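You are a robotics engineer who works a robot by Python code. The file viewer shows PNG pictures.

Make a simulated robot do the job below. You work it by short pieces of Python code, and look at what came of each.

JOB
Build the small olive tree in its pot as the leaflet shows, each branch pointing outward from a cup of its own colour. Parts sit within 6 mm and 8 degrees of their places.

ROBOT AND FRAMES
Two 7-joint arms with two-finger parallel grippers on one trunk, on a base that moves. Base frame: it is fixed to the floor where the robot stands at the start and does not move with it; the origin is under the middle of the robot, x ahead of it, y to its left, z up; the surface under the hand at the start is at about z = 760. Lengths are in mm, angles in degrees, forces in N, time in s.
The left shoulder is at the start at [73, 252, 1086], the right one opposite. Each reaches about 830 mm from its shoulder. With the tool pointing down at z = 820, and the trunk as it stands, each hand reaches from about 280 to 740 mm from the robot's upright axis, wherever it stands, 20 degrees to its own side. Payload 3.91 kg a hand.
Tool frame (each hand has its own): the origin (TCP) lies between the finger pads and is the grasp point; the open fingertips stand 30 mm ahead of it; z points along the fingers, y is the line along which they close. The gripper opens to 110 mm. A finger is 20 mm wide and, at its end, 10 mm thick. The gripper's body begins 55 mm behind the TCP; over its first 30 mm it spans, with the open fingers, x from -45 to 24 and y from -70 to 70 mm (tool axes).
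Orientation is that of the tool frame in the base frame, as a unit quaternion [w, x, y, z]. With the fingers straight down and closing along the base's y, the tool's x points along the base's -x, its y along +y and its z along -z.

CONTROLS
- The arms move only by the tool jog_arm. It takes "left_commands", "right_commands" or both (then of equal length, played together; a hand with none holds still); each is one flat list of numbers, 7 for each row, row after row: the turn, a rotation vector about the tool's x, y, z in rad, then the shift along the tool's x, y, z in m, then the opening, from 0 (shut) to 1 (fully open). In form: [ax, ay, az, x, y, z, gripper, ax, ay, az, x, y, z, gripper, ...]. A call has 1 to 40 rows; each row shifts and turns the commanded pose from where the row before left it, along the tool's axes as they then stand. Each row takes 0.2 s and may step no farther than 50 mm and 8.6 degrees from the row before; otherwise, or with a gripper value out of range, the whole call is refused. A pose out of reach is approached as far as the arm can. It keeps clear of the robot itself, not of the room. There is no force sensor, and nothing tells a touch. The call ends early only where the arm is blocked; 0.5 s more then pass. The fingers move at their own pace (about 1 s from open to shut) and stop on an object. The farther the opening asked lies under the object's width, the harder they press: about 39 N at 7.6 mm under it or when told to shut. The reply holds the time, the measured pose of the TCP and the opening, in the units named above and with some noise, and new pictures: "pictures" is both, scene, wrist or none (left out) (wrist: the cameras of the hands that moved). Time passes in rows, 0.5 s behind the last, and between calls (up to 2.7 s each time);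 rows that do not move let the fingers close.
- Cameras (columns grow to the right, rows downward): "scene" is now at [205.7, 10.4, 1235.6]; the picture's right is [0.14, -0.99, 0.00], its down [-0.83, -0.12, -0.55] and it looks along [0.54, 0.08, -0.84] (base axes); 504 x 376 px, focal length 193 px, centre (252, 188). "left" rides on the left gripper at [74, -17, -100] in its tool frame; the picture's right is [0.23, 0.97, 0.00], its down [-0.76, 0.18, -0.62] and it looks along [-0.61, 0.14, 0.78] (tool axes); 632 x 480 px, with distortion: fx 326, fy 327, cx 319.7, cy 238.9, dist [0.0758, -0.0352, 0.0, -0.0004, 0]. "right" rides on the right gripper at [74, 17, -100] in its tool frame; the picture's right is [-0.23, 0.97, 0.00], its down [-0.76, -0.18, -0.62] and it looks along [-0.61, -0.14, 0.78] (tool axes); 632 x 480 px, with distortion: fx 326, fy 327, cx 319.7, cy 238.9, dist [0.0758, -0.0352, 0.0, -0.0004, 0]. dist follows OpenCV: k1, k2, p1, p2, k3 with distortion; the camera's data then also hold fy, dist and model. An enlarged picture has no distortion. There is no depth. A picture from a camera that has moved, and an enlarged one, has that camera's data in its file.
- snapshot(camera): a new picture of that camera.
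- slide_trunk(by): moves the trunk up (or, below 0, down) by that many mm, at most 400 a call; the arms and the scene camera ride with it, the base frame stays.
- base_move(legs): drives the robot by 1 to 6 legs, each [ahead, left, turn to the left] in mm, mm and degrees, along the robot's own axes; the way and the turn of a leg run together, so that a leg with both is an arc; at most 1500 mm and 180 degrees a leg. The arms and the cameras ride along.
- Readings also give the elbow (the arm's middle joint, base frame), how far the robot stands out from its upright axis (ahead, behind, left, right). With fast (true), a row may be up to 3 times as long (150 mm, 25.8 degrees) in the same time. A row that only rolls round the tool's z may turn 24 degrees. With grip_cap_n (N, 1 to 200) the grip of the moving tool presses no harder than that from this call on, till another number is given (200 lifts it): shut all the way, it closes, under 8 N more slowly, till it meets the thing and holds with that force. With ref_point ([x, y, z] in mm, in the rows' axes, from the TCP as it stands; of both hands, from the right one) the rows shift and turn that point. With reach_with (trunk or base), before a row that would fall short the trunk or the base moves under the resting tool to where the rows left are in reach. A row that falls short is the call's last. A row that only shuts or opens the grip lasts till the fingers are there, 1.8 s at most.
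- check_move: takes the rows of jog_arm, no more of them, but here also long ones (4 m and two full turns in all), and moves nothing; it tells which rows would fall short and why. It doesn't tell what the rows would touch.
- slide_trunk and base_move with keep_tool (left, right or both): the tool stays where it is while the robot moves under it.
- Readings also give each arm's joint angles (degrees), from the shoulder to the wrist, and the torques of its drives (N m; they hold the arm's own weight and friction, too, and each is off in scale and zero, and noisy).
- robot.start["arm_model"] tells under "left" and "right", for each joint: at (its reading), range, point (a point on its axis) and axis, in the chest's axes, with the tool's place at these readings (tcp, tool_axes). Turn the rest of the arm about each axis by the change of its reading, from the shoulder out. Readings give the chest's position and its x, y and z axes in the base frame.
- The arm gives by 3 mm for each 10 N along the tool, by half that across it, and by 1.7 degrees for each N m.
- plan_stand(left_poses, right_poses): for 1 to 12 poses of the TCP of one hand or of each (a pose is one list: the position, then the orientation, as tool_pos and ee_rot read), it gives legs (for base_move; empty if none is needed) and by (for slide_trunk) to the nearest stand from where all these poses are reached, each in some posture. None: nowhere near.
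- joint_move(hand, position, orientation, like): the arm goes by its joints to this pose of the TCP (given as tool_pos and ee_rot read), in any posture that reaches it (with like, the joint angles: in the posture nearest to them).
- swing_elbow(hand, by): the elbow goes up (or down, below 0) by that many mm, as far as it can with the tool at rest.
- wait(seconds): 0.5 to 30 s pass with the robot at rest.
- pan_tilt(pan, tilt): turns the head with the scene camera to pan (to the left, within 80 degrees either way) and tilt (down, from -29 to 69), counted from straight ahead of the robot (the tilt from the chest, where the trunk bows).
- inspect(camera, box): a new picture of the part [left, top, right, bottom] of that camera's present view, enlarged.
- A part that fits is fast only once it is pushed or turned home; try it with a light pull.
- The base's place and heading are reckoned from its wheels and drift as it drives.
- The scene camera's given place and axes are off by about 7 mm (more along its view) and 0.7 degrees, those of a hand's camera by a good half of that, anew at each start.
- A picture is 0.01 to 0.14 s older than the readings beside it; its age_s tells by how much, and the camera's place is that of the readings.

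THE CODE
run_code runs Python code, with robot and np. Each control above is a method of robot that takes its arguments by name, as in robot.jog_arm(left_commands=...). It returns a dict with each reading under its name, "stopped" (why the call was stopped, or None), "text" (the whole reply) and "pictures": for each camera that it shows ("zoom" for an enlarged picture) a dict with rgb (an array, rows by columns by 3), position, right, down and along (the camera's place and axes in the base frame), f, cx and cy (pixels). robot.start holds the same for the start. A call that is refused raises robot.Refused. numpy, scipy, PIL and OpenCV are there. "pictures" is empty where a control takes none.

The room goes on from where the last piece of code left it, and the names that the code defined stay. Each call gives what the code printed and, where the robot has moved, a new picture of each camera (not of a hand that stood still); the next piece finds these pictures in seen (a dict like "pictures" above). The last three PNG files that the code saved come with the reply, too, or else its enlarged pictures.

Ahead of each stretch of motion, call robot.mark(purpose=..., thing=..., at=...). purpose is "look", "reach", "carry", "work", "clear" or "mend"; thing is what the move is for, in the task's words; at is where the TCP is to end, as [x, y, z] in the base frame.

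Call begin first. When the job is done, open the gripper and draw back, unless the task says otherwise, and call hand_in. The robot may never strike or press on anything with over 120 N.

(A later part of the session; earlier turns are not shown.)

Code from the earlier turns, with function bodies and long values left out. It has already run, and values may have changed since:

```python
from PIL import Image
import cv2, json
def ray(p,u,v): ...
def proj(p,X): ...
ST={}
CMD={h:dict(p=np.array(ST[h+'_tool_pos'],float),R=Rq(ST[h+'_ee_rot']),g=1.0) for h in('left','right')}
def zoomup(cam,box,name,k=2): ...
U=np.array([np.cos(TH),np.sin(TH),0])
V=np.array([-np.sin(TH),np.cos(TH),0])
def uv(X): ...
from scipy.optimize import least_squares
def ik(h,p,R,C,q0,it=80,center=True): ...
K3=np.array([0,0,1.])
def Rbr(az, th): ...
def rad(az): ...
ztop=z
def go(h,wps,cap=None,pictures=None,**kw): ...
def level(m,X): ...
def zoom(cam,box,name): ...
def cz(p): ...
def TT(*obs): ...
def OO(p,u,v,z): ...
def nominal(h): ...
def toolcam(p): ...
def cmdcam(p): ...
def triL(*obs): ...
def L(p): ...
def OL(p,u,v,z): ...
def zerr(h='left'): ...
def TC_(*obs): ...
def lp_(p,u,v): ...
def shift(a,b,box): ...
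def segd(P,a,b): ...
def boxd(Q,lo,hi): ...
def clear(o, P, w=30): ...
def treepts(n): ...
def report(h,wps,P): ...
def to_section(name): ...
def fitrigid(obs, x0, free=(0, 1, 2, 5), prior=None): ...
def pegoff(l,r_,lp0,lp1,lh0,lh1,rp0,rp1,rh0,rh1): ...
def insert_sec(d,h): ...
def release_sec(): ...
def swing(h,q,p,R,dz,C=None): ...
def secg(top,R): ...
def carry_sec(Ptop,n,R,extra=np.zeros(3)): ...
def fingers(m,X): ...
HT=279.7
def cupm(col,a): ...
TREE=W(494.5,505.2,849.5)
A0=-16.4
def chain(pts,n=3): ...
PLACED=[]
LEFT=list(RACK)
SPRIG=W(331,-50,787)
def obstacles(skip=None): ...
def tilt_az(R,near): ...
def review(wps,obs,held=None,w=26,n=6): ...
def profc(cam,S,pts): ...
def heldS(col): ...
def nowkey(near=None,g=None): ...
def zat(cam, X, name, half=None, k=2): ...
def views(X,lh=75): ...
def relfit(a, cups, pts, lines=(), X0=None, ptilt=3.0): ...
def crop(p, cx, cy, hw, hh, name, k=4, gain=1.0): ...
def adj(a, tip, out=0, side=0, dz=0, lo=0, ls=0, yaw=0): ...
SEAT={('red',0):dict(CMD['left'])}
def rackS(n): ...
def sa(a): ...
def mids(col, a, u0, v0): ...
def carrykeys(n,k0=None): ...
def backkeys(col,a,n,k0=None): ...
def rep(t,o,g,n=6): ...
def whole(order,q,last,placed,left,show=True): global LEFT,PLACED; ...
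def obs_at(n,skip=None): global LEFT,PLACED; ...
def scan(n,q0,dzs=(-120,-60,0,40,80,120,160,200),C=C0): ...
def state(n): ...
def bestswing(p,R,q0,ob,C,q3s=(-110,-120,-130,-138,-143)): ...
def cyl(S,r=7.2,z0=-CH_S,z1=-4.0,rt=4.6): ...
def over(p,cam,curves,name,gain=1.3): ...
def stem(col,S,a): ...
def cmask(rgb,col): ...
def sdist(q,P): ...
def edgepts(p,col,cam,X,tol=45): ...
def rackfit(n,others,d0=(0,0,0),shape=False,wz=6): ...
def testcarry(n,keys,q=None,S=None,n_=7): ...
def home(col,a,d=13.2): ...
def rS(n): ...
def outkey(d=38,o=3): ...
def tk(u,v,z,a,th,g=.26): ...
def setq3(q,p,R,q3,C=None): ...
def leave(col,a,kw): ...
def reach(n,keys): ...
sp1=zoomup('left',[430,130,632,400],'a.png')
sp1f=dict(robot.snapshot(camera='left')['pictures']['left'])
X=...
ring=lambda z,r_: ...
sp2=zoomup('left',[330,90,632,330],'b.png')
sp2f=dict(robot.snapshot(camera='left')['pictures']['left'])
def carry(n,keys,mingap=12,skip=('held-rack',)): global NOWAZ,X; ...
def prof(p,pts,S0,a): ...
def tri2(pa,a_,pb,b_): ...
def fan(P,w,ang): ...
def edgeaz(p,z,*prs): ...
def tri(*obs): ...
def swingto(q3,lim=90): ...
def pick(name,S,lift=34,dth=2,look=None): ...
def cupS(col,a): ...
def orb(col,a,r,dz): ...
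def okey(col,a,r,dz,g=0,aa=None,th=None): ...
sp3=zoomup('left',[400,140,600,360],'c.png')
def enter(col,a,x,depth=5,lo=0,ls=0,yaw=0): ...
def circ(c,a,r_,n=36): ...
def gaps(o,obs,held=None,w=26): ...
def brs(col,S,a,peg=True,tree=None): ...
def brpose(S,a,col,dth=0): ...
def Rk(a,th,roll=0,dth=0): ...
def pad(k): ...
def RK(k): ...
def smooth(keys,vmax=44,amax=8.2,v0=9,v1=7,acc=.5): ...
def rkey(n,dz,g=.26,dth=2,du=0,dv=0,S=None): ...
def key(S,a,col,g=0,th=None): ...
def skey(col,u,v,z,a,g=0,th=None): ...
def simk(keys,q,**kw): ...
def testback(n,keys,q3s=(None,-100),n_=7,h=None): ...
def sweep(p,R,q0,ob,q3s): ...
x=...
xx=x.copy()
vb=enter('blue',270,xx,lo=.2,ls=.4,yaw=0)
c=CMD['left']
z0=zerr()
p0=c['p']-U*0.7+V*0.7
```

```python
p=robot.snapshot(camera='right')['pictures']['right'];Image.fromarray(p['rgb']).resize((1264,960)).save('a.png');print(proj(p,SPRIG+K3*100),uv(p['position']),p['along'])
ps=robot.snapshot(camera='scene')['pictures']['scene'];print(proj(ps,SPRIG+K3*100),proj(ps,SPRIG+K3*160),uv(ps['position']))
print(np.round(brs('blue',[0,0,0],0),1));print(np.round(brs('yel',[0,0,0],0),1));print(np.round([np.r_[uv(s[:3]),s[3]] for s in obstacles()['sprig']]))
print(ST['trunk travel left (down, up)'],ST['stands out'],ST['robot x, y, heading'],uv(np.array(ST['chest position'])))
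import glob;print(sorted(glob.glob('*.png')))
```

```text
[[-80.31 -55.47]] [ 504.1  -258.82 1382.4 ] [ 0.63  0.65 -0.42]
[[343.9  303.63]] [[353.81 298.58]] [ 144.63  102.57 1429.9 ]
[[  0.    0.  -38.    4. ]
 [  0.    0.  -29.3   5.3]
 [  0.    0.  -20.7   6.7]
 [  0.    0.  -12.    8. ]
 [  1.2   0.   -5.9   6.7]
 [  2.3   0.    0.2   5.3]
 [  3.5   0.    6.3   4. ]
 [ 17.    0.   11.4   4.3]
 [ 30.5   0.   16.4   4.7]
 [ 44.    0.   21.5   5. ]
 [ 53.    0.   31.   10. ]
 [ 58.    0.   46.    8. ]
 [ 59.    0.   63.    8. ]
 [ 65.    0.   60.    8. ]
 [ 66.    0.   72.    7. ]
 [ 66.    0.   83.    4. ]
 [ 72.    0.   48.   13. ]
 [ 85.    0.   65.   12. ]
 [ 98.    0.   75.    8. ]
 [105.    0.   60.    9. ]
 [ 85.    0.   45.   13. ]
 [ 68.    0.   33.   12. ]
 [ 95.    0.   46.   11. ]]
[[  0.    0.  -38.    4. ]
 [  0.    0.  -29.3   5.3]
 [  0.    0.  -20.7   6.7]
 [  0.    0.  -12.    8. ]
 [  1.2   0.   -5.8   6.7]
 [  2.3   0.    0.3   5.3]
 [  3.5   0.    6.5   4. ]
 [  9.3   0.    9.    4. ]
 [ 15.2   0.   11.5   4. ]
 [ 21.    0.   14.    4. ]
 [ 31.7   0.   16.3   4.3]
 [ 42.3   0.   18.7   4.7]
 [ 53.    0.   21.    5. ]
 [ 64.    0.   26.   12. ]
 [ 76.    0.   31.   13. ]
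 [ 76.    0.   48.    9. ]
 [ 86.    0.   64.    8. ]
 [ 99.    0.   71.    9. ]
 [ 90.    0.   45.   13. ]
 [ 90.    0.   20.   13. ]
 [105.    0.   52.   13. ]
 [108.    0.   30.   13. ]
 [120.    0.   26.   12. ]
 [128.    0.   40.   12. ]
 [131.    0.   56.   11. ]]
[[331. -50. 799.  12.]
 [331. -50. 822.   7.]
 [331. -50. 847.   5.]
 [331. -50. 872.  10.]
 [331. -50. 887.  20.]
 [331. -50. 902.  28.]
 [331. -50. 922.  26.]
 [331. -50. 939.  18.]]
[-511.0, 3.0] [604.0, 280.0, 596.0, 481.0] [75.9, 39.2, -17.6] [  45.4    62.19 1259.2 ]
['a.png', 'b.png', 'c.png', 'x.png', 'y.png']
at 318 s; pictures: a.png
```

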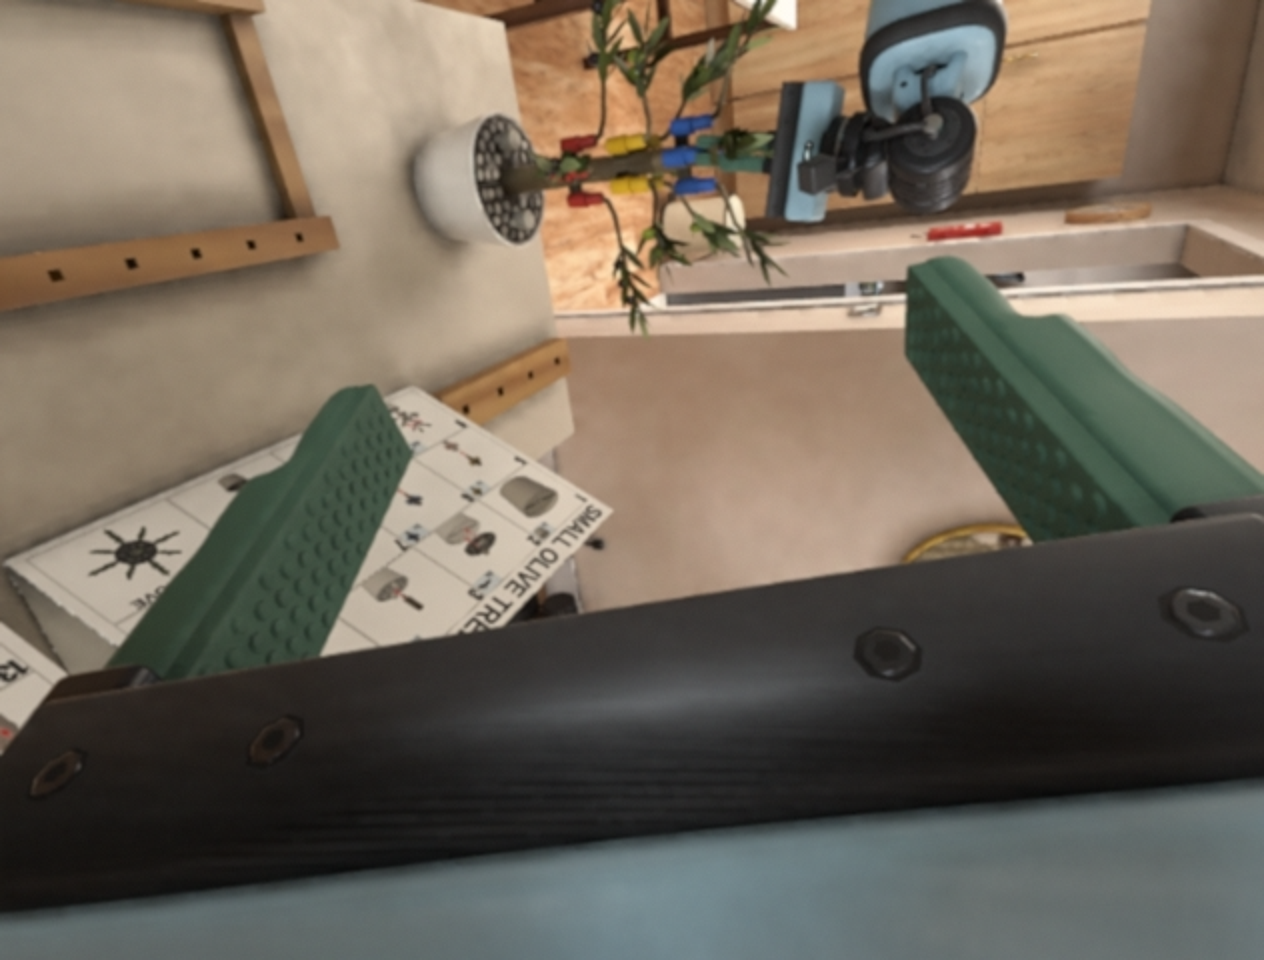

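```python
zoomup('scene',[262,160,366,226],'a.png',2);sv=zoomup('scene',[310,270,394,333],'b.png',2)
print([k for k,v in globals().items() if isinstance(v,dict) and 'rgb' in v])
over(sv,L(sv),[np.array([SPRIG+K3*z for z in range(0,170,10)])],'b.png',1.5)
```

```text
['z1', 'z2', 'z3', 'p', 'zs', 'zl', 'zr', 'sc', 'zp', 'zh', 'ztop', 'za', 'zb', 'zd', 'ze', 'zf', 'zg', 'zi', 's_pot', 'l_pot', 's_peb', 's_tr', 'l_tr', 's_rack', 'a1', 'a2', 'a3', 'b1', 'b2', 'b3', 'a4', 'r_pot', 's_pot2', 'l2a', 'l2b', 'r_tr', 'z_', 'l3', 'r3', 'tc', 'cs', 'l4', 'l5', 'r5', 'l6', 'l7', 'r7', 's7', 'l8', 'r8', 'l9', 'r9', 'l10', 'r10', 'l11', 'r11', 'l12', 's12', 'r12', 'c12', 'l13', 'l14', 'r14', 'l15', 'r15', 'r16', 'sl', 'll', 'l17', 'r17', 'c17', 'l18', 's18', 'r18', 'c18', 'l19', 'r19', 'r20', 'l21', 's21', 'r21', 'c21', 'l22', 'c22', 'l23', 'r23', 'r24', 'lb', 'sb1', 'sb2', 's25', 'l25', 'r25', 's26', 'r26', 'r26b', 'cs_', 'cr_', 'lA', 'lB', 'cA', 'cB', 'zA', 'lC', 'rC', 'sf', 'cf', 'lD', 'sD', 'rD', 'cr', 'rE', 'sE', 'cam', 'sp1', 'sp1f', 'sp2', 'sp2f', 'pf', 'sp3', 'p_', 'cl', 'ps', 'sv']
at 318 s; pictures: a.png, b.png
```

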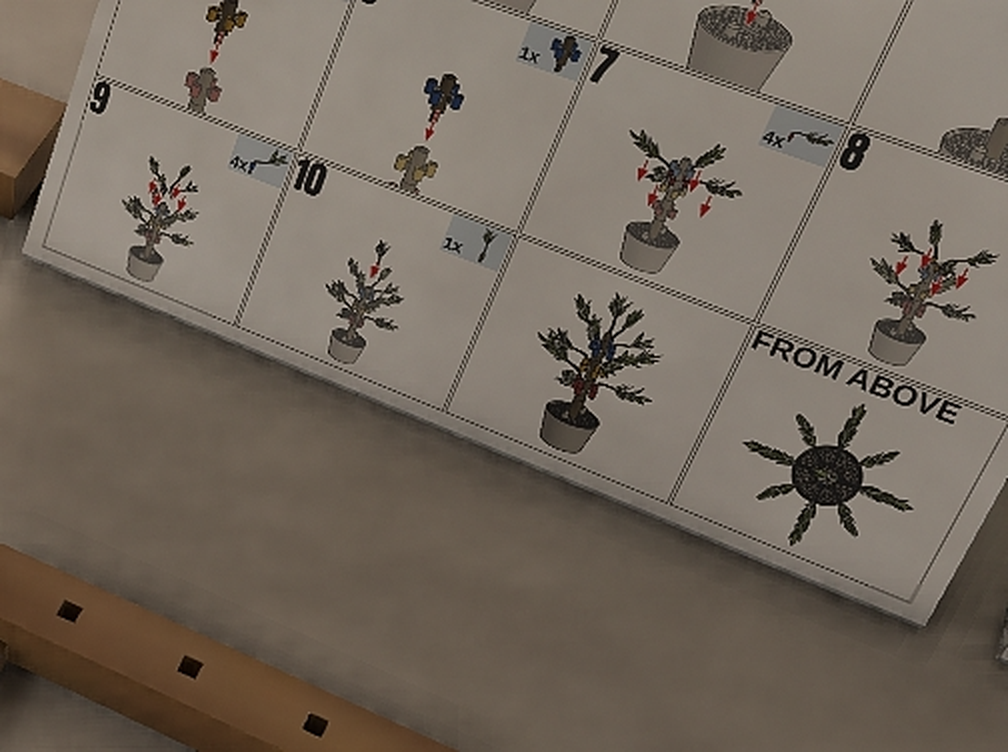

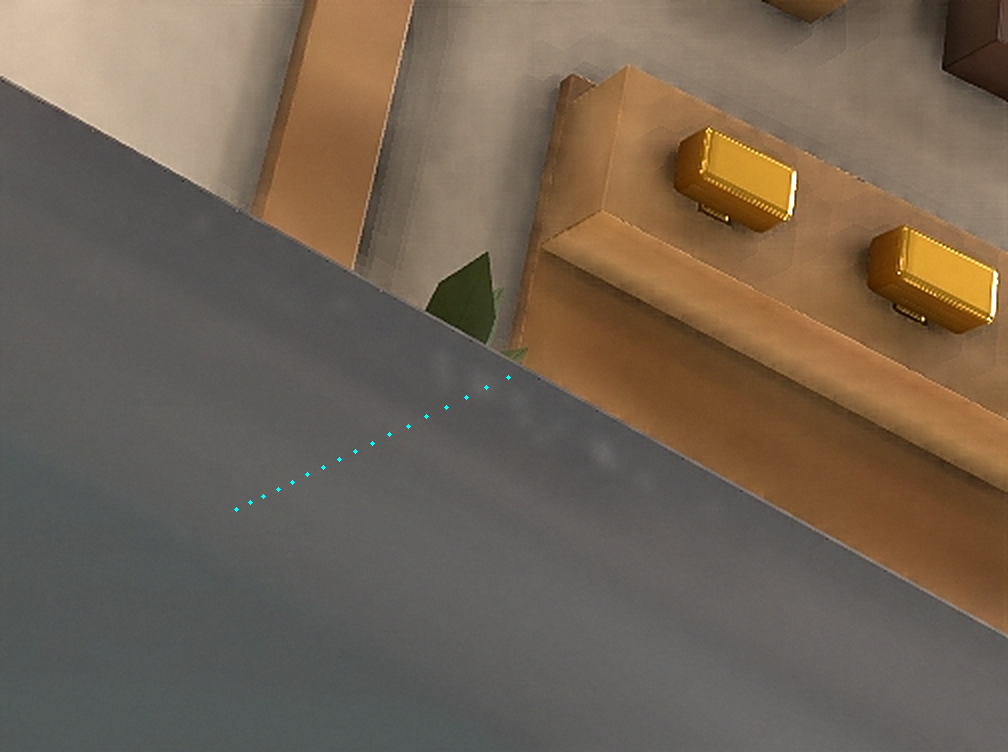

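```python
G=dict(globals());cands=[]
allp={k:v for k,v in G.items() if isinstance(v,dict) and 'rgb' in v and 'position' in v}
for k,v in robot.start['pictures'].items(): allp['start_'+k]=v
for k,v in allp.items():
    try:
        X_=SPRIG+K3*120;d=(X_-v['position'])@v['along'];q=proj(v,X_)[0];h,w=v['rgb'].shape[:2]
        if d>0 and 0<q[0]<w and 0<q[1]<h: cands.append((k,v['f']/d,q,uv(v['position'])))
    except Exception as e: pass
for c_ in cands: print(c_[0],round(c_[1],2),np.round(c_[2]),np.round(c_[3]))
```

```text
sc 0.6 [353. 260.] [ 192.   70. 1241.]
ztop 2.4 [231. 156.] [ 199.    7. 1247.]
cam 4.63 [378. 466.] [466.  75. 951.]
sp1 3.54 [575. 401.] [472. 125. 938.]
sp1f 1.95 [609. 358.] [472. 125. 938.]
sp2f 1.98 [399. 332.] [488.  22. 938.]
pf 0.46 [397. 356.] [ 591.  623. 1169.]
sp3 4.57 [375. 447.] [467.  75. 954.]
p_ 0.48 [349. 320.] [ 190.  102. 1393.]
ps 0.42 [347. 302.] [ 145.  103. 1430.]
sv 2.53 [222. 191.] [ 145.  103. 1430.]
start_scene 0.61 [354. 260.] [ 194.   70. 1236.]
start_right 1.3 [205.  35.] [ 288.   33. 1197.]
at 318 s; pictures: none, as the robot has not moved
```

```python
def ring(r,z,c=None): return np.array([(SPRIG if c is None else c)+K3*z+r*rad(A0+a) for a in range(0,360,15)])
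over(ztop,ztop,[np.array([SPRIG+K3*z for z in range(0,170,10)])],'a.png',1.5)
over(sp1f,L(sp1f),[np.array([SPRIG+K3*z for z in range(0,170,10)])],'b.png',1.5)
over(sp2f,L(sp2f),[np.array([SPRIG+K3*z for z in range(0,170,10)])],'c.png',1.5)
```

```text
Traceback (most recent call last):
  File "code235", line 3, in <module>
    over(sp1f,L(sp1f),[np.array([SPRIG+K3*z for z in range(0,170,10)])],'b.png',1.5)
              ~^^^^^^
  File "code58", line 2, in L
    def L(p): return cmdcam(p) if p['cam']=='left' else cz(p)
                                  ~^^^^^^^
KeyError: 'cam'
at 318 s; pictures: a.png
```

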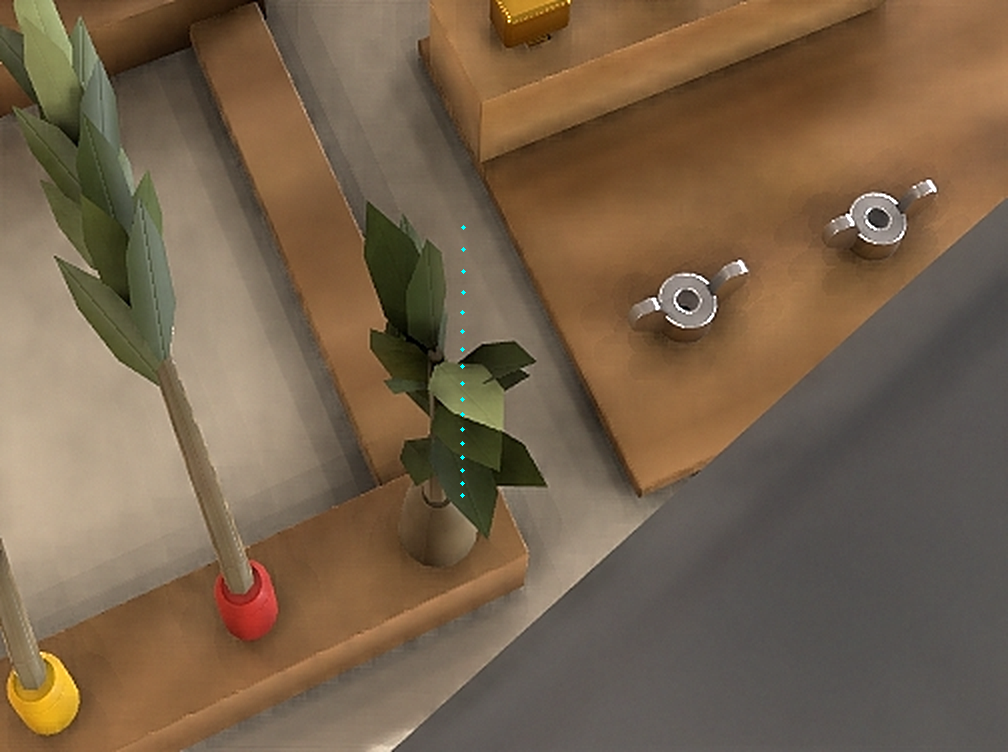

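```python
def ov2(p,name,box,k=5):
    im=Image.fromarray(np.clip(p['rgb'].astype(float)*1.5,0,255).astype(np.uint8)).crop(box);im=np.array(im.resize((im.width*k,im.height*k),Image.BICUBIC))
    for x_,y_ in (proj(p,np.array([SPRIG+K3*z for z in range(0,180,10)]))-box[:2])*k: cv2.circle(im,(int(x_),int(y_)),2,(0,255,255),-1)
    Image.fromarray(im).save(name)
ov2(sp1f,'a.png',[480,130,632,380],4);ov2(sp2f,'b.png',[320,130,480,380],4)
sr=robot.start['pictures']['right'];ov2(sr,'c.png',[130,0,290,120],6)
```

```text
at 318 s; pictures: a.png, b.png, c.png
```

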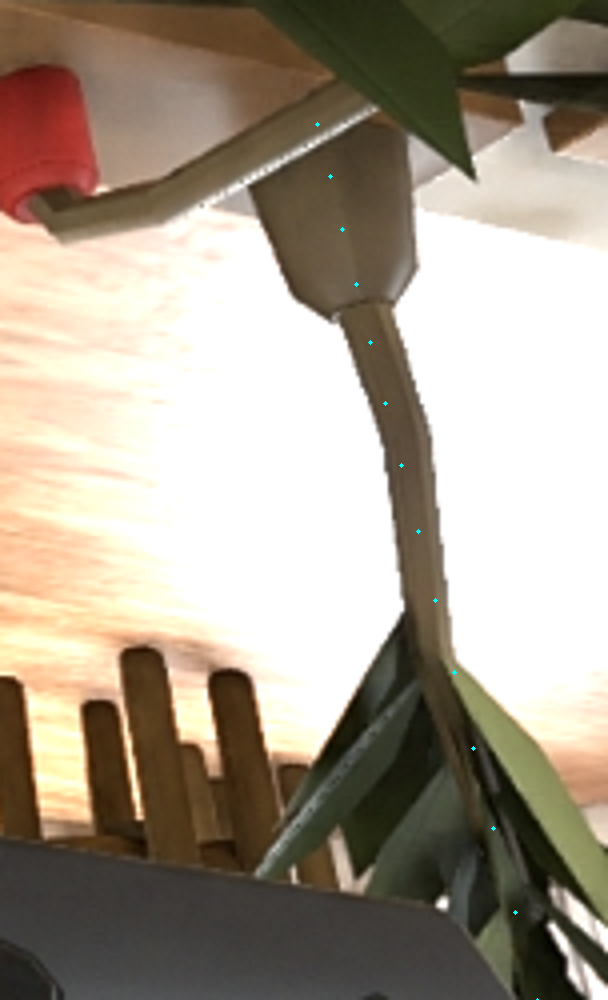

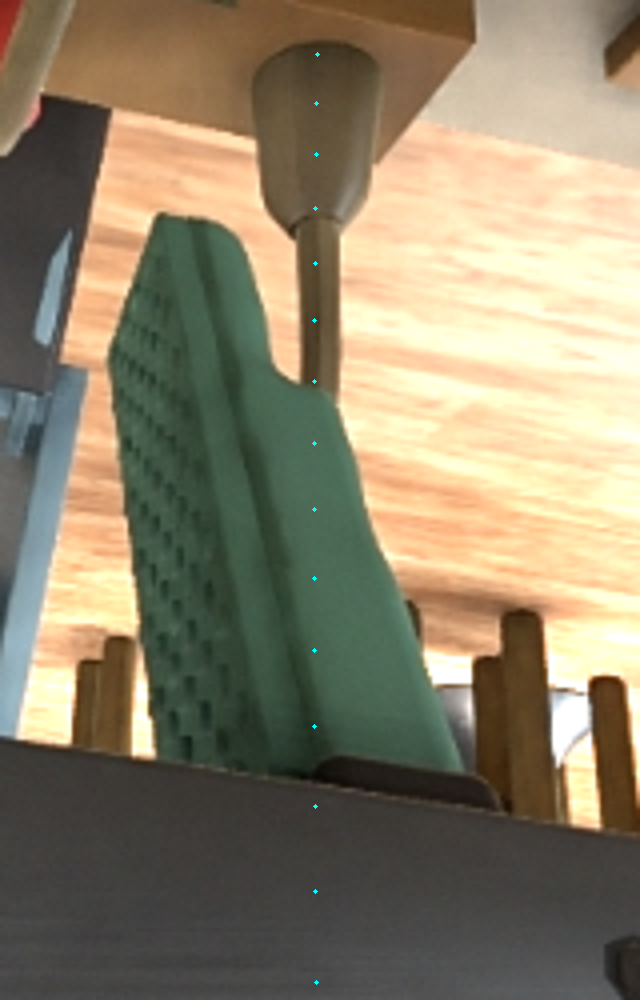

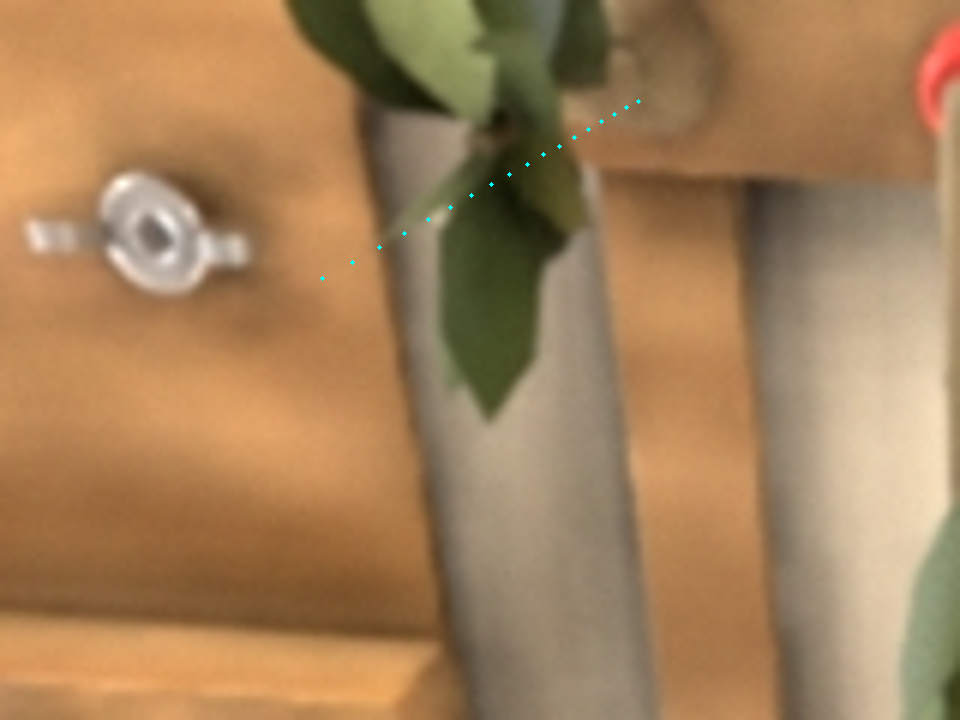

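```python
print(uv(tri([L(sp1),L(sp2),L(sp3)],[(1025/2,283/2),(330/2,385/2),(598/2,283/2)])[0]) if False else '')
def tri3(obs):
    A=np.zeros((3,3));b=np.zeros(3);R_=[]
    for cam,u,v in obs:
        o,d=ray(cam,u,v);M=np.eye(3)-np.outer(d,d);A+=M;b+=M@o;R_.append((o,M))
    X_=np.linalg.solve(A,b);return X_,np.round([np.linalg.norm(M@(X_-o)) for o,M in R_],1)
for nm,ob in (('base',[(sp1,1025,283),(sp2,330,385),(sp3,598,283)]),('bend',[(sp1,1061,390),(sp2,332,520),(sp3,632,402)]),('node',[(sp1,1058,540),(sp3,632,575)]),('node2',[(sp1,1088,570),(sp3,661,620)]),('tip1',[(sp1,945,735),(sp3,510,833)])):
    X_,r_=tri3([(L(p),u/2,v/2) for p,u,v in ob]);print(nm,uv(X_),r_)
P0,L0=list(PLACED),list(LEFT);PLACED.append(('blue',270));OBT=obstacles();PLACED[:]=P0
print({k:len(v) for k,v in OBT.items()})
SOCK=TREE+K3*HT+V*1.5
CROWN=np.array([[0,0,85,9],[0,0,98,17],[0,0,112,26],[0,0,128,29],[0,0,145,26.]])
def spose(B,a,th,hz,s,up):
    R=Rbr(a+180,-th) if up else Rbr(a,th)
    return B+K3*hz-R.apply([0,0,s]),R
for up in (0,1):
  for th in (35,40,45,50,55,60):
    for hz in (42,52,60):
        p,R=spose(SOCK,A0+223,th,hz,18,up);q=np.array(ST['left_joint angles']);q,e,m,pts=ik('left',p,R,(np.array(ST['chest position']),np.array(ST['chest axes']).T),q)
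        ob={'placed':OBT['placed'],'trunk':OBT['trunk'],'own':np.c_[SOCK+CROWN[:,:3],CROWN[:,3]]}
        g=gaps([(q,e,m,pts,p,R)],ob,None,28);g={k:v[0] for k,v in g.items() if k.split('-')[0] in('fing','body','cam')}
        print(up,th,hz,list(g.items())[:5])
```

```text
base [330.54 -49.09 816.99] [0.1 1.1 1.1]
bend [332.03 -48.67 839.21] [1.  0.9 0.3]
node [325.85 -48.63 861.94] [0. 0.]
node2 [326.46 -51.55 867.22] [0.7 0.7]
tip1 [308.45 -37.92 891.64] [0.2 0.2]
{'trunk': 47, 'pot': 50, 'placed': 260, 'sprig': 8, 'leaflet': 420, 'right': 21}
0 35 42 [('body-own', -13), ('fing-own', 2), ('body-placed', 5), ('fing-trunk', 19), ('fing-placed', 27)]
0 35 52 [('body-own', -11), ('fing-own', -4), ('body-placed', 15), ('fing-trunk', 29), ('fing-placed', 35)]
0 35 60 [('fing-own', -8), ('body-own', -6), ('body-placed', 23), ('fing-trunk', 37), ('fing-placed', 41)]
0 40 42 [('body-own', -4), ('body-placed', -1), ('fing-own', 7), ('fing-trunk', 19), ('fing-placed', 28)]
0 40 52 [('body-own', -3), ('fing-own', 0), ('body-placed', 9), ('fing-trunk', 29), ('fing-placed', 35)]
0 40 60 [('fing-own', -5), ('body-own', 0), ('body-placed', 17), ('fing-trunk', 37), ('fing-placed', 39)]
0 45 42 [('body-placed', -4), ('body-own', 3), ('fing-own', 9), ('fing-trunk', 19), ('fing-placed', 27)]
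0 45 52 [('fing-own', 2), ('body-placed', 3), ('body-own', 5), ('fing-trunk', 29), ('fing-placed', 32)]
0 45 60 [('fing-own', -3), ('body-own', 6), ('body-placed', 11), ('fing-placed', 36), ('fing-trunk', 37)]
0 50 42 [('body-placed', -4), ('body-own', 11), ('fing-own', 12), ('fing-trunk', 20), ('fing-placed', 25)]
0 50 52 [('body-placed', 0), ('fing-own', 4), ('body-own', 13), ('fing-placed', 29), ('fing-trunk', 29)]
0 50 60 [('fing-own', -2), ('body-placed', 6), ('body-own', 12), ('fing-placed', 33), ('fing-trunk', 37)]
0 55 42 [('body-placed', -4), ('fing-own', 14), ('body-own', 18), ('cam-placed', 19), ('fing-trunk', 20)]
0 55 52 [('body-placed', -2), ('fing-own', 6), ('body-own', 19), ('fing-placed', 26), ('cam-placed', 28)]
0 55 60 [('fing-own', -1), ('body-placed', 3), ('body-own', 18), ('fing-placed', 30), ('cam-placed', 35)]
0 60 42 [('body-placed', -5), ('cam-placed', 9), ('fing-own', 16), ('fing-trunk', 21), ('fing-placed', 22)]
0 60 52 [('body-placed', -3), ('fing-own', 8), ('cam-placed', 16), ('fing-placed', 24), ('body-own', 25)]
0 60 60 [('body-placed', 1), ('fing-own', 1), ('cam-placed', 23), ('body-own', 23), ('fing-placed', 27)]
1 35 42 [('body-own', -4), ('cam-own', -3), ('fing-own', 2), ('body-placed', 5), ('fing-trunk', 19)]
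1 35 52 [('body-own', -7), ('fing-own', -4), ('cam-own', 7), ('body-placed', 15), ('fing-trunk', 29)]
1 35 60 [('fing-own', -8), ('body-own', -6), ('cam-own', 14), ('body-placed', 22), ('fing-trunk', 37)]
1 40 42 [('body-placed', -1), ('cam-own', -1), ('body-own', 3), ('fing-own', 7), ('fing-trunk', 19)]
1 40 52 [('body-own', 0), ('fing-own', 0), ('cam-own', 8), ('body-placed', 9), ('fing-trunk', 29)]
1 40 60 [('fing-own', -5), ('body-own', 0), ('cam-own', 16), ('body-placed', 17), ('fing-trunk', 37)]
1 45 42 [('body-placed', -4), ('cam-own', 3), ('body-own', 9), ('fing-own', 9), ('fing-trunk', 19)]
1 45 52 [('fing-own', 2), ('body-placed', 3), ('body-own', 7), ('cam-own', 11), ('fing-trunk', 29)]
1 45 60 [('fing-own', -3), ('body-own', 6), ('body-placed', 11), ('cam-own', 18), ('fing-placed', 36)]
1 50 42 [('body-placed', -4), ('cam-own', 9), ('fing-own', 12), ('body-own', 15), ('fing-trunk', 20)]
1 50 52 [('body-placed', 0), ('fing-own', 4), ('body-own', 13), ('cam-own', 16), ('fing-placed', 29)]
1 50 60 [('fing-own', -2), ('body-placed', 6), ('body-own', 12), ('cam-own', 22), ('fing-placed', 33)]
1 55 42 [('body-placed', -4), ('fing-own', 14), ('cam-own', 15), ('fing-trunk', 20), ('body-own', 21)]
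1 55 52 [('body-placed', -2), ('fing-own', 6), ('body-own', 19), ('cam-own', 21), ('fing-placed', 26)]
1 55 60 [('fing-own', -1), ('body-placed', 3), ('body-own', 18), ('cam-own', 27), ('fing-placed', 30)]
1 60 42 [('body-placed', -5), ('fing-own', 16), ('fing-trunk', 21), ('fing-placed', 22), ('cam-own', 23)]
1 60 52 [('body-placed', -3), ('fing-own', 8), ('fing-placed', 24), ('body-own', 26), ('cam-own', 28)]
1 60 60 [('body-placed', 1), ('fing-own', 1), ('body-own', 24), ('fing-placed', 27), ('cam-own', 32)]
at 318 s; pictures: none, as the robot has not moved
```

```python
CROWN=np.array([[-3,0,78,5],[-3,0,88,11],[-3,0,100,19],[-2,0,114,26],[0,0,130,29],[0,0,145,26.]])
def handgap(p,R,ob,w=22):
    out={}
    for nm,Sx in ob.items():
        Q=R.inv().apply(Sx[:,:3]-p)
        g=dict(cam=np.linalg.norm(Q-[84,-19,-112],axis=1)-32,body=np.minimum(np.minimum(boxd(Q,[-25,-72,-110],[24.5,71,-56]),boxd(Q,[-47,-25,-120],[0,25,-72])),segd(Q,np.array([0,0,-110.]),np.array([0,0,-150.]))-46),
              fing=np.minimum(boxd(Q,[-10,-w/2-10,5],[10,w/2+10,30]),boxd(Q,[-12,-w/2-18,-55],[12,w/2+18,5])))
        for k,v in g.items(): out[k+'-'+nm]=round(float((v-Sx[:,3]).min()))
    return dict(sorted(out.items(),key=lambda kv:kv[1]))
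ob={'placed':OBT['placed'],'trunk':OBT['trunk'],'own':np.c_[SOCK+K3*CROWN[:,2:3],CROWN[:,3]+2]}
res=[]
for up in (0,1):
  for da in range(-40,50,5):
    best=[]
    for th in (40,45,50,55,60,65):
      for hz in (42,48,54,60):
        g=handgap(*spose(SOCK,A0+177+da,th,hz,20,up),ob);sc_=min(v+(6 if k=='fing-own' else 0) for k,v in g.items());best.append((sc_,th,hz,list(g.items())[:4]))
    best.sort(key=lambda b:-b[0]);print(up,da,best[0])
```

```text
0 -40 (4, 45, 54, [('fing-own', -2), ('body-own', 5), ('body-placed', 7), ('fing-trunk', 33)])
0 -35 (4, 45, 48, [('fing-own', 2), ('body-placed', 4), ('body-own', 4), ('fing-trunk', 27)])
0 -30 (4, 45, 48, [('fing-own', 2), ('body-own', 4), ('body-placed', 7), ('cam-placed', 23)])
0 -25 (5, 50, 54, [('fing-own', -1), ('body-placed', 7), ('body-own', 12), ('cam-placed', 13)])
0 -20 (4, 45, 54, [('fing-own', -2), ('cam-placed', 5), ('body-own', 5), ('body-placed', 16)])
0 -15 (0, 45, 60, [('fing-own', -5), ('cam-placed', 0), ('body-own', 5), ('body-placed', 22)])
0 -10 (-1, 40, 60, [('fing-own', -7), ('body-own', -1), ('cam-placed', 3), ('body-placed', 30)])
0 -5 (-1, 40, 60, [('fing-own', -7), ('body-own', -1), ('cam-placed', 2), ('body-placed', 31)])
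0 0 (-1, 40, 60, [('fing-own', -7), ('body-own', -1), ('cam-placed', 6), ('body-placed', 30)])
0 5 (3, 45, 54, [('fing-own', -2), ('cam-placed', 3), ('body-own', 5), ('body-placed', 16)])
0 10 (5, 50, 54, [('fing-own', -1), ('cam-placed', 10), ('body-placed', 10), ('body-own', 12)])
0 15 (6, 50, 48, [('fing-own', 4), ('body-placed', 6), ('body-own', 11), ('cam-placed', 19)])
0 20 (5, 50, 54, [('fing-own', -1), ('body-placed', 9), ('body-own', 12), ('fing-placed', 24)])
0 25 (5, 50, 54, [('fing-own', -1), ('body-placed', 7), ('body-own', 12), ('fing-placed', 23)])
0 30 (5, 50, 54, [('fing-own', -1), ('body-placed', 5), ('body-own', 12), ('fing-placed', 24)])
0 35 (4, 45, 48, [('fing-own', 2), ('body-placed', 4), ('body-own', 4), ('fing-trunk', 27)])
0 40 (4, 45, 54, [('fing-own', -2), ('body-own', 5), ('body-placed', 7), ('fing-trunk', 33)])
0 45 (4, 45, 54, [('fing-own', -2), ('body-own', 5), ('body-placed', 7), ('fing-trunk', 33)])
1 -40 (4, 45, 54, [('fing-own', -2), ('body-placed', 6), ('body-own', 6), ('cam-own', 13)])
1 -35 (4, 45, 54, [('fing-own', -2), ('body-own', 6), ('body-placed', 8), ('cam-own', 13)])
1 -30 (6, 45, 48, [('fing-own', 2), ('body-placed', 6), ('body-own', 7), ('cam-own', 8)])
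1 -25 (7, 45, 48, [('fing-own', 2), ('body-own', 7), ('cam-own', 8), ('body-placed', 9)])
1 -20 (6, 45, 48, [('fing-own', 2), ('body-placed', 6), ('body-own', 7), ('cam-own', 8)])
1 -15 (4, 45, 54, [('fing-own', -2), ('body-placed', 5), ('body-own', 6), ('cam-own', 13)])
1 -10 (4, 45, 54, [('fing-own', -2), ('body-placed', 4), ('body-own', 6), ('cam-own', 13)])
1 -5 (3, 45, 54, [('fing-own', -2), ('body-placed', 3), ('body-own', 6), ('cam-own', 13)])
1 0 (3, 45, 54, [('fing-own', -2), ('body-placed', 3), ('body-own', 6), ('cam-own', 13)])
1 5 (3, 45, 54, [('fing-own', -2), ('body-placed', 3), ('body-own', 6), ('cam-own', 13)])
1 10 (3, 45, 54, [('fing-own', -2), ('body-placed', 3), ('body-own', 6), ('cam-own', 13)])
1 15 (4, 45, 54, [('fing-own', -2), ('body-placed', 5), ('body-own', 6), ('cam-own', 13)])
1 20 (5, 45, 48, [('fing-own', 2), ('body-placed', 5), ('body-own', 7), ('cam-own', 8)])
1 25 (7, 45, 48, [('fing-own', 2), ('body-own', 7), ('cam-own', 8), ('body-placed', 9)])
1 30 (7, 45, 48, [('fing-own', 2), ('body-placed', 7), ('body-own', 7), ('cam-own', 8)])
1 35 (4, 45, 48, [('fing-own', 2), ('body-placed', 4), ('body-own', 7), ('cam-own', 8)])
1 40 (4, 45, 54, [('fing-own', -2), ('body-placed', 6), ('body-own', 6), ('cam-own', 13)])
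1 45 (4, 45, 54, [('fing-own', -2), ('body-own', 6), ('body-placed', 7), ('cam-own', 13)])
at 318 s; pictures: none, as the robot has not moved
```

```python
Sb={a:cupS('blue',a) for a in (0,90,180,270)}
zb180=zat('right',Sb[180]+rad(A0+177)*62+K3*48,'a.png',42);zb0=zat('right',Sb[0]+rad(A0-3)*62+K3*48,'b.png',42);zbs=zat('scene',SOCK+K3*40,'c.png',56)
```

```text
at 318 s; pictures: a.png, b.png, c.png
```

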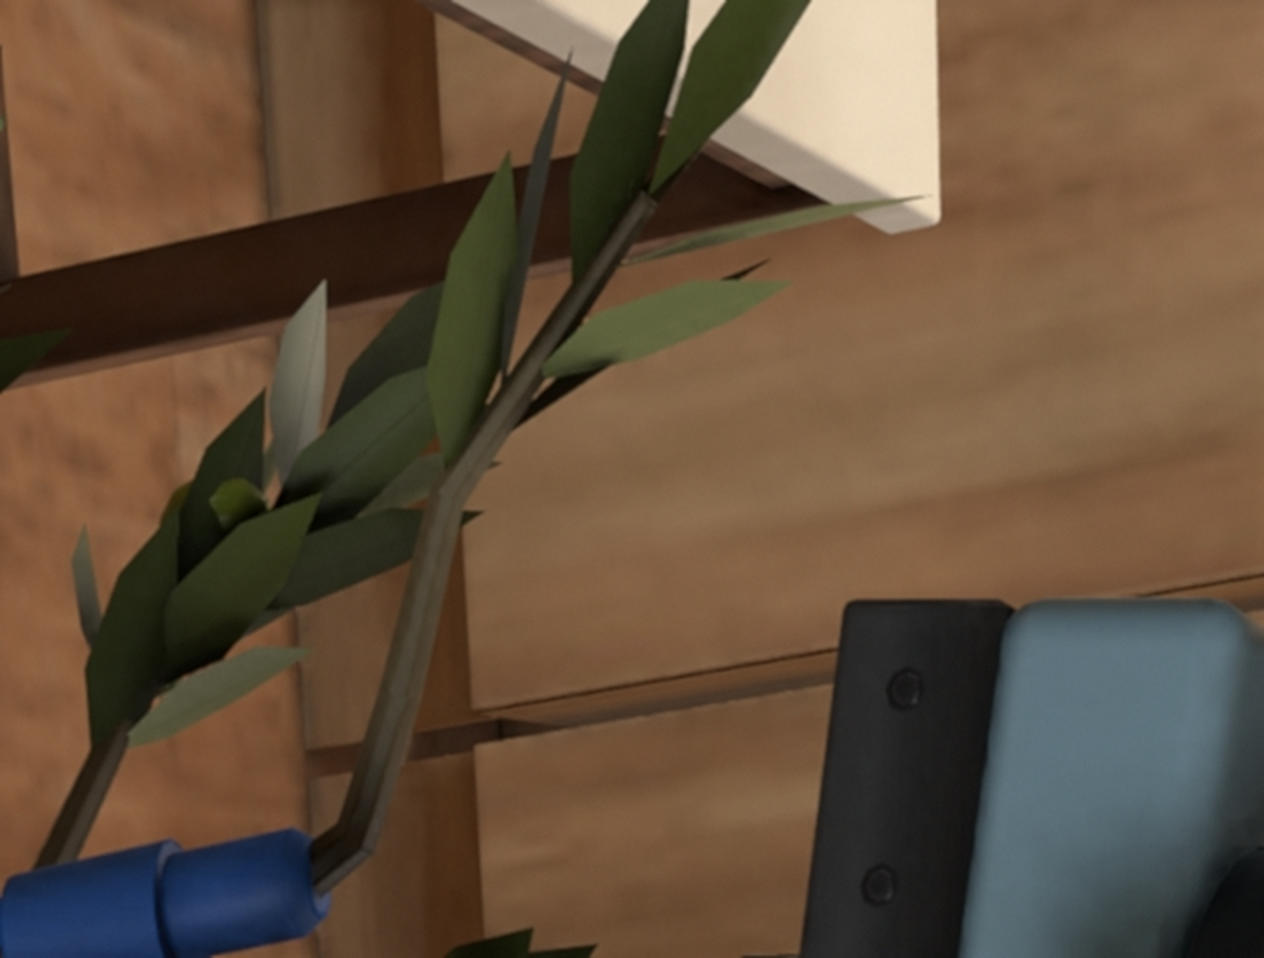

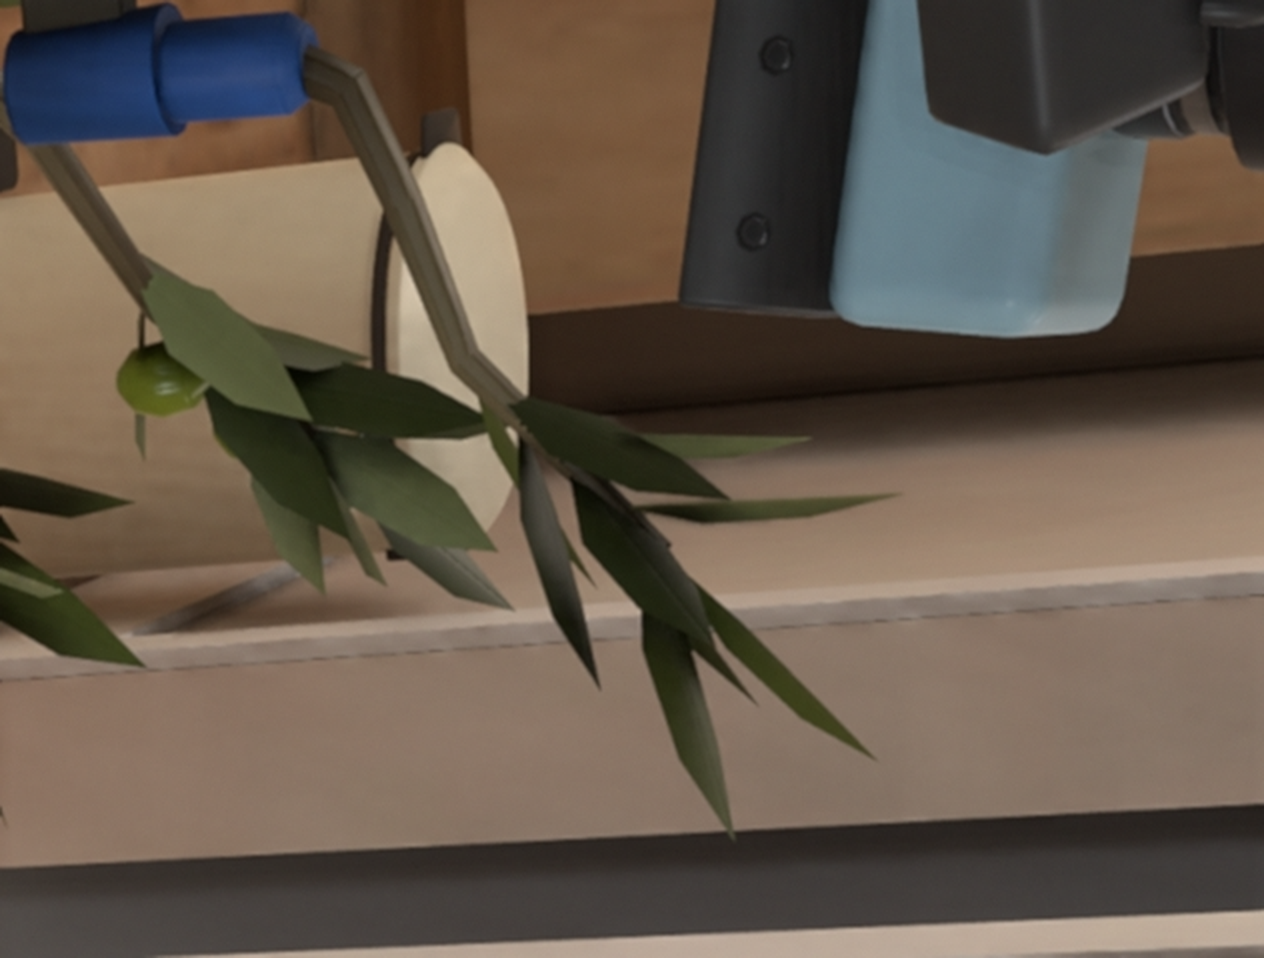

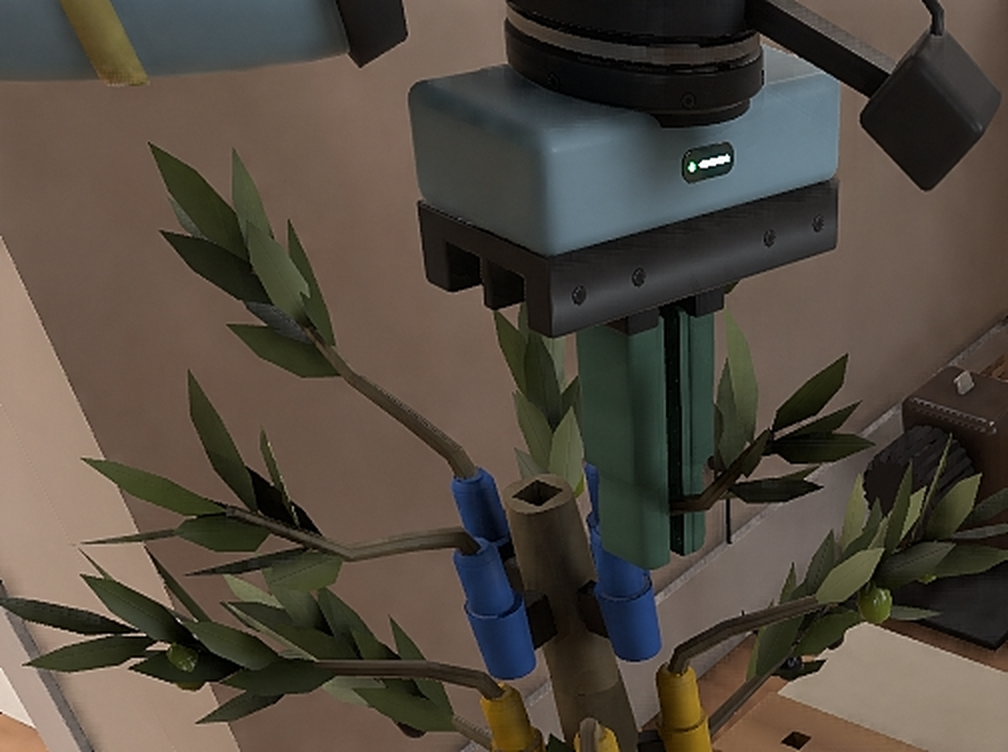

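```python
def anch(p,Xw,u,v):
    cam=dict(L(p));o,d=ray(cam,u/2,v/2);cam['position']=o+(np.eye(3)-np.outer(d,d))@(Xw-o);return cam
c180=anch(zb180,Sb[180],317,873);c0=anch(zb0,Sb[0],310,72);cs180=anch(zbs,Sb[180],476,546);cs90=anch(zbs,Sb[90],471,475)
VW={'r180':(c180,180),'r0':(c0,0),'s180':(cs180,180),'s90':(cs90,90)}
def bl(a,m): return Sb[a]+m[0]*rad(A0+a-2.3)+m[1]*rad(A0+a+87.7)+m[2]*K3
T={'T1':dict(r180=(930,196),r0=(902,493),s180=(188,370),s90=(233,149)),'T2':dict(r180=(790,283),r0=(812,438),s180=(263,428)),'T3':dict(r180=(768,260),r0=(728,497),s180=(249,467)),
'T4':dict(r0=(878,760),s180=(81,459),s90=(149,142)),'T5':dict(r0=(735,840),s180=(80,544)),'T6':dict(r180=(570,50),r0=(600,690),s180=(187,574)),'T7':dict(r180=(510,152),r0=(595,585)),'T8':dict(r0=(757,703),s90=(160,231)),
'end':dict(r180=(648,197),r0=(668,542),s180=(232,513)),'bend':dict(r180=(450,490),r0=(465,362),s180=(348,552))}
TB={}
for k,ob_ in T.items():
    r_=least_squares(lambda m:np.concatenate([proj(VW[v][0],bl(VW[v][1],m))[0]*2-uv_ for v,uv_ in ob_.items()]),[70,0,60.]);TB[k]=r_.x;print(k,np.round(r_.x,1),np.round(r_.fun))
```

```text
T1 [65.6 -1.8 86.3] [-1.  0.  3.  5.  6. -2.  6. -0.]
T2 [57.5  7.8 70.5] [ 0.  1. -2.  4.  5. -6.]
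T3 [63.  -3.  62.4] [-20.  -0.  10.  -4. -15. -18.]
T4 [102.9   1.5  81.3] [ 1.  5.  6. -3.  4.  0.]
T5 [112.1  -3.   60.5] [-0.  0.  0. -0.]
T6 [89.8 -1.2 40.3] [ 0.  1.  0.  3.  2. -1.]
T7 [76.6 14.9 36.1] [-2.  4.  3.  5.]
T8 [94.7 15.  60.3] [2. 1. 3. 3.]
end [70.8  1.7 50.6] [ 0.  5.  1. 10.  7. -5.]
bend [42.6 -0.1 21.6] [-1.  4.  2.  6.  2. -1.]
at 318 s; pictures: none, as the robot has not moved
```

```python
LB=[((63,0,44),TB['T1']),((54,0,34),TB['T2']),((49,0,28),(60,-9,65)),((70,1,50),TB['T4']),((70,1,50),TB['T5']),((53,0,30),TB['T6']),((45,0,22),TB['T7']),((61,0,40),TB['T8']),((53,0,30),(88,-14,48))]
BS=[np.r_[np.array(a_)+(np.array(b_)-a_)*t_,np.interp(t_,[0,.3,.6,1],[2.5,6,6,1])] for a_,b_ in LB for t_ in np.linspace(0,1,9)]
BS+=[np.r_[np.array(a_)+(np.array(b_)-a_)*t_,3.6] for a_,b_ in (((0,0,0),(4,0,7)),((4,0,7),(43,0,22)),((43,0,22),(71,0,51))) for t_ in np.linspace(0,1,7)]
BS=np.array(BS);BLUE=np.array([np.r_[bl(a,m),m[3]] for a in (0,90,180,270) for m in BS])
P0=list(PLACED);PLACED[:]=P0[:8];LOW=obstacles()['placed'];PLACED[:]=P0
ob={'blue':BLUE,'low':LOW,'trunk':OBT['trunk'],'own':np.c_[SOCK+K3*CROWN[:,2:3],CROWN[:,3]+2]}
for up in (0,1):
  for da in range(-40,50,5):
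    best=[]
    for th in (42,45,48,51,55,60,65):
      for hz in (42,45,48,51,54):
        g=handgap(*spose(SOCK,A0+177+da,th,hz,21,up),ob);sc_=min(v+(12 if k=='fing-own' else 3 if 'own' in k else 0) for k,v in g.items());best.append((sc_,th,hz,list(g.items())[:4]))
    best.sort(key=lambda b:-b[0]);print(up,da,best[0])
```

```text
0 -40 (7, 45, 54, [('fing-own', -2), ('body-own', 5), ('body-blue', 7), ('fing-trunk', 33)])
0 -35 (8, 45, 54, [('fing-own', -2), ('body-own', 5), ('body-blue', 9), ('fing-blue', 32)])
0 -30 (8, 45, 48, [('fing-own', 2), ('body-own', 5), ('body-blue', 8), ('fing-blue', 27)])
0 -25 (10, 48, 54, [('fing-own', -1), ('body-blue', 10), ('body-own', 10), ('cam-blue', 20)])
0 -20 (9, 48, 54, [('fing-own', -1), ('cam-blue', 9), ('body-own', 10), ('body-blue', 12)])
0 -15 (3, 42, 54, [('fing-own', -3), ('body-own', 1), ('cam-blue', 3), ('body-blue', 23)])
0 -10 (-4, 42, 54, [('cam-blue', -4), ('fing-own', -3), ('body-own', 1), ('body-blue', 23)])
0 -5 (-5, 42, 54, [('cam-blue', -5), ('fing-own', -3), ('body-own', 1), ('body-blue', 22)])
0 0 (-2, 42, 54, [('fing-own', -3), ('cam-blue', -2), ('body-own', 1), ('body-blue', 21)])
0 5 (4, 42, 54, [('fing-own', -3), ('body-own', 1), ('cam-blue', 6), ('body-blue', 22)])
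0 10 (11, 48, 51, [('fing-own', 1), ('body-own', 10), ('cam-blue', 11), ('body-blue', 11)])
0 15 (11, 48, 51, [('fing-own', 1), ('body-own', 10), ('body-blue', 11), ('cam-blue', 18)])
0 20 (11, 48, 54, [('fing-own', -1), ('body-own', 10), ('body-blue', 12), ('fing-blue', 26)])
0 25 (10, 48, 54, [('fing-own', -1), ('body-blue', 10), ('body-own', 10), ('fing-blue', 26)])
0 30 (8, 45, 51, [('fing-own', 0), ('body-own', 5), ('body-blue', 9), ('fing-blue', 29)])
0 35 (8, 45, 54, [('fing-own', -2), ('body-own', 5), ('body-blue', 8), ('fing-blue', 33)])
0 40 (7, 45, 54, [('fing-own', -2), ('body-own', 5), ('body-blue', 7), ('fing-trunk', 33)])
0 45 (8, 45, 54, [('fing-own', -2), ('body-own', 5), ('body-blue', 8), ('fing-trunk', 33)])
1 -40 (7, 45, 54, [('fing-own', -2), ('body-own', 6), ('body-blue', 7), ('cam-own', 14)])
1 -35 (8, 45, 54, [('fing-own', -2), ('body-own', 6), ('body-blue', 8), ('cam-own', 14)])
1 -30 (9, 45, 51, [('fing-own', 0), ('body-own', 7), ('body-blue', 9), ('cam-own', 11)])
1 -25 (10, 45, 48, [('fing-own', 2), ('body-own', 8), ('cam-own', 9), ('body-blue', 10)])
1 -20 (9, 45, 51, [('fing-own', 0), ('body-own', 7), ('body-blue', 9), ('cam-own', 11)])
1 -15 (7, 45, 54, [('fing-own', -2), ('body-own', 6), ('body-blue', 7), ('cam-own', 14)])
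1 -10 (6, 42, 51, [('fing-own', -1), ('body-own', 3), ('body-blue', 6), ('cam-own', 9)])
1 -5 (5, 42, 51, [('fing-own', -1), ('body-own', 3), ('body-blue', 5), ('cam-own', 9)])
1 0 (5, 42, 51, [('fing-own', -1), ('body-own', 3), ('body-blue', 5), ('cam-own', 9)])
1 5 (5, 42, 51, [('fing-own', -1), ('body-own', 3), ('body-blue', 5), ('cam-own', 9)])
1 10 (6, 42, 51, [('fing-own', -1), ('body-own', 3), ('body-blue', 6), ('cam-own', 9)])
1 15 (7, 45, 54, [('fing-own', -2), ('body-own', 6), ('body-blue', 7), ('cam-own', 14)])
1 20 (10, 45, 51, [('fing-own', 0), ('body-own', 7), ('body-blue', 10), ('cam-own', 11)])
1 25 (10, 45, 51, [('fing-own', 0), ('body-own', 7), ('body-blue', 11), ('cam-own', 11)])
1 30 (9, 45, 51, [('fing-own', 0), ('body-own', 7), ('body-blue', 9), ('cam-own', 11)])
1 35 (8, 45, 54, [('fing-own', -2), ('body-own', 6), ('body-blue', 8), ('cam-own', 14)])
1 40 (6, 42, 51, [('fing-own', -1), ('body-own', 3), ('body-blue', 7), ('cam-own', 9)])
1 45 (8, 45, 54, [('fing-own', -2), ('body-own', 6), ('body-blue', 8), ('cam-own', 14)])
at 318 s; pictures: none, as the robot has not moved
```

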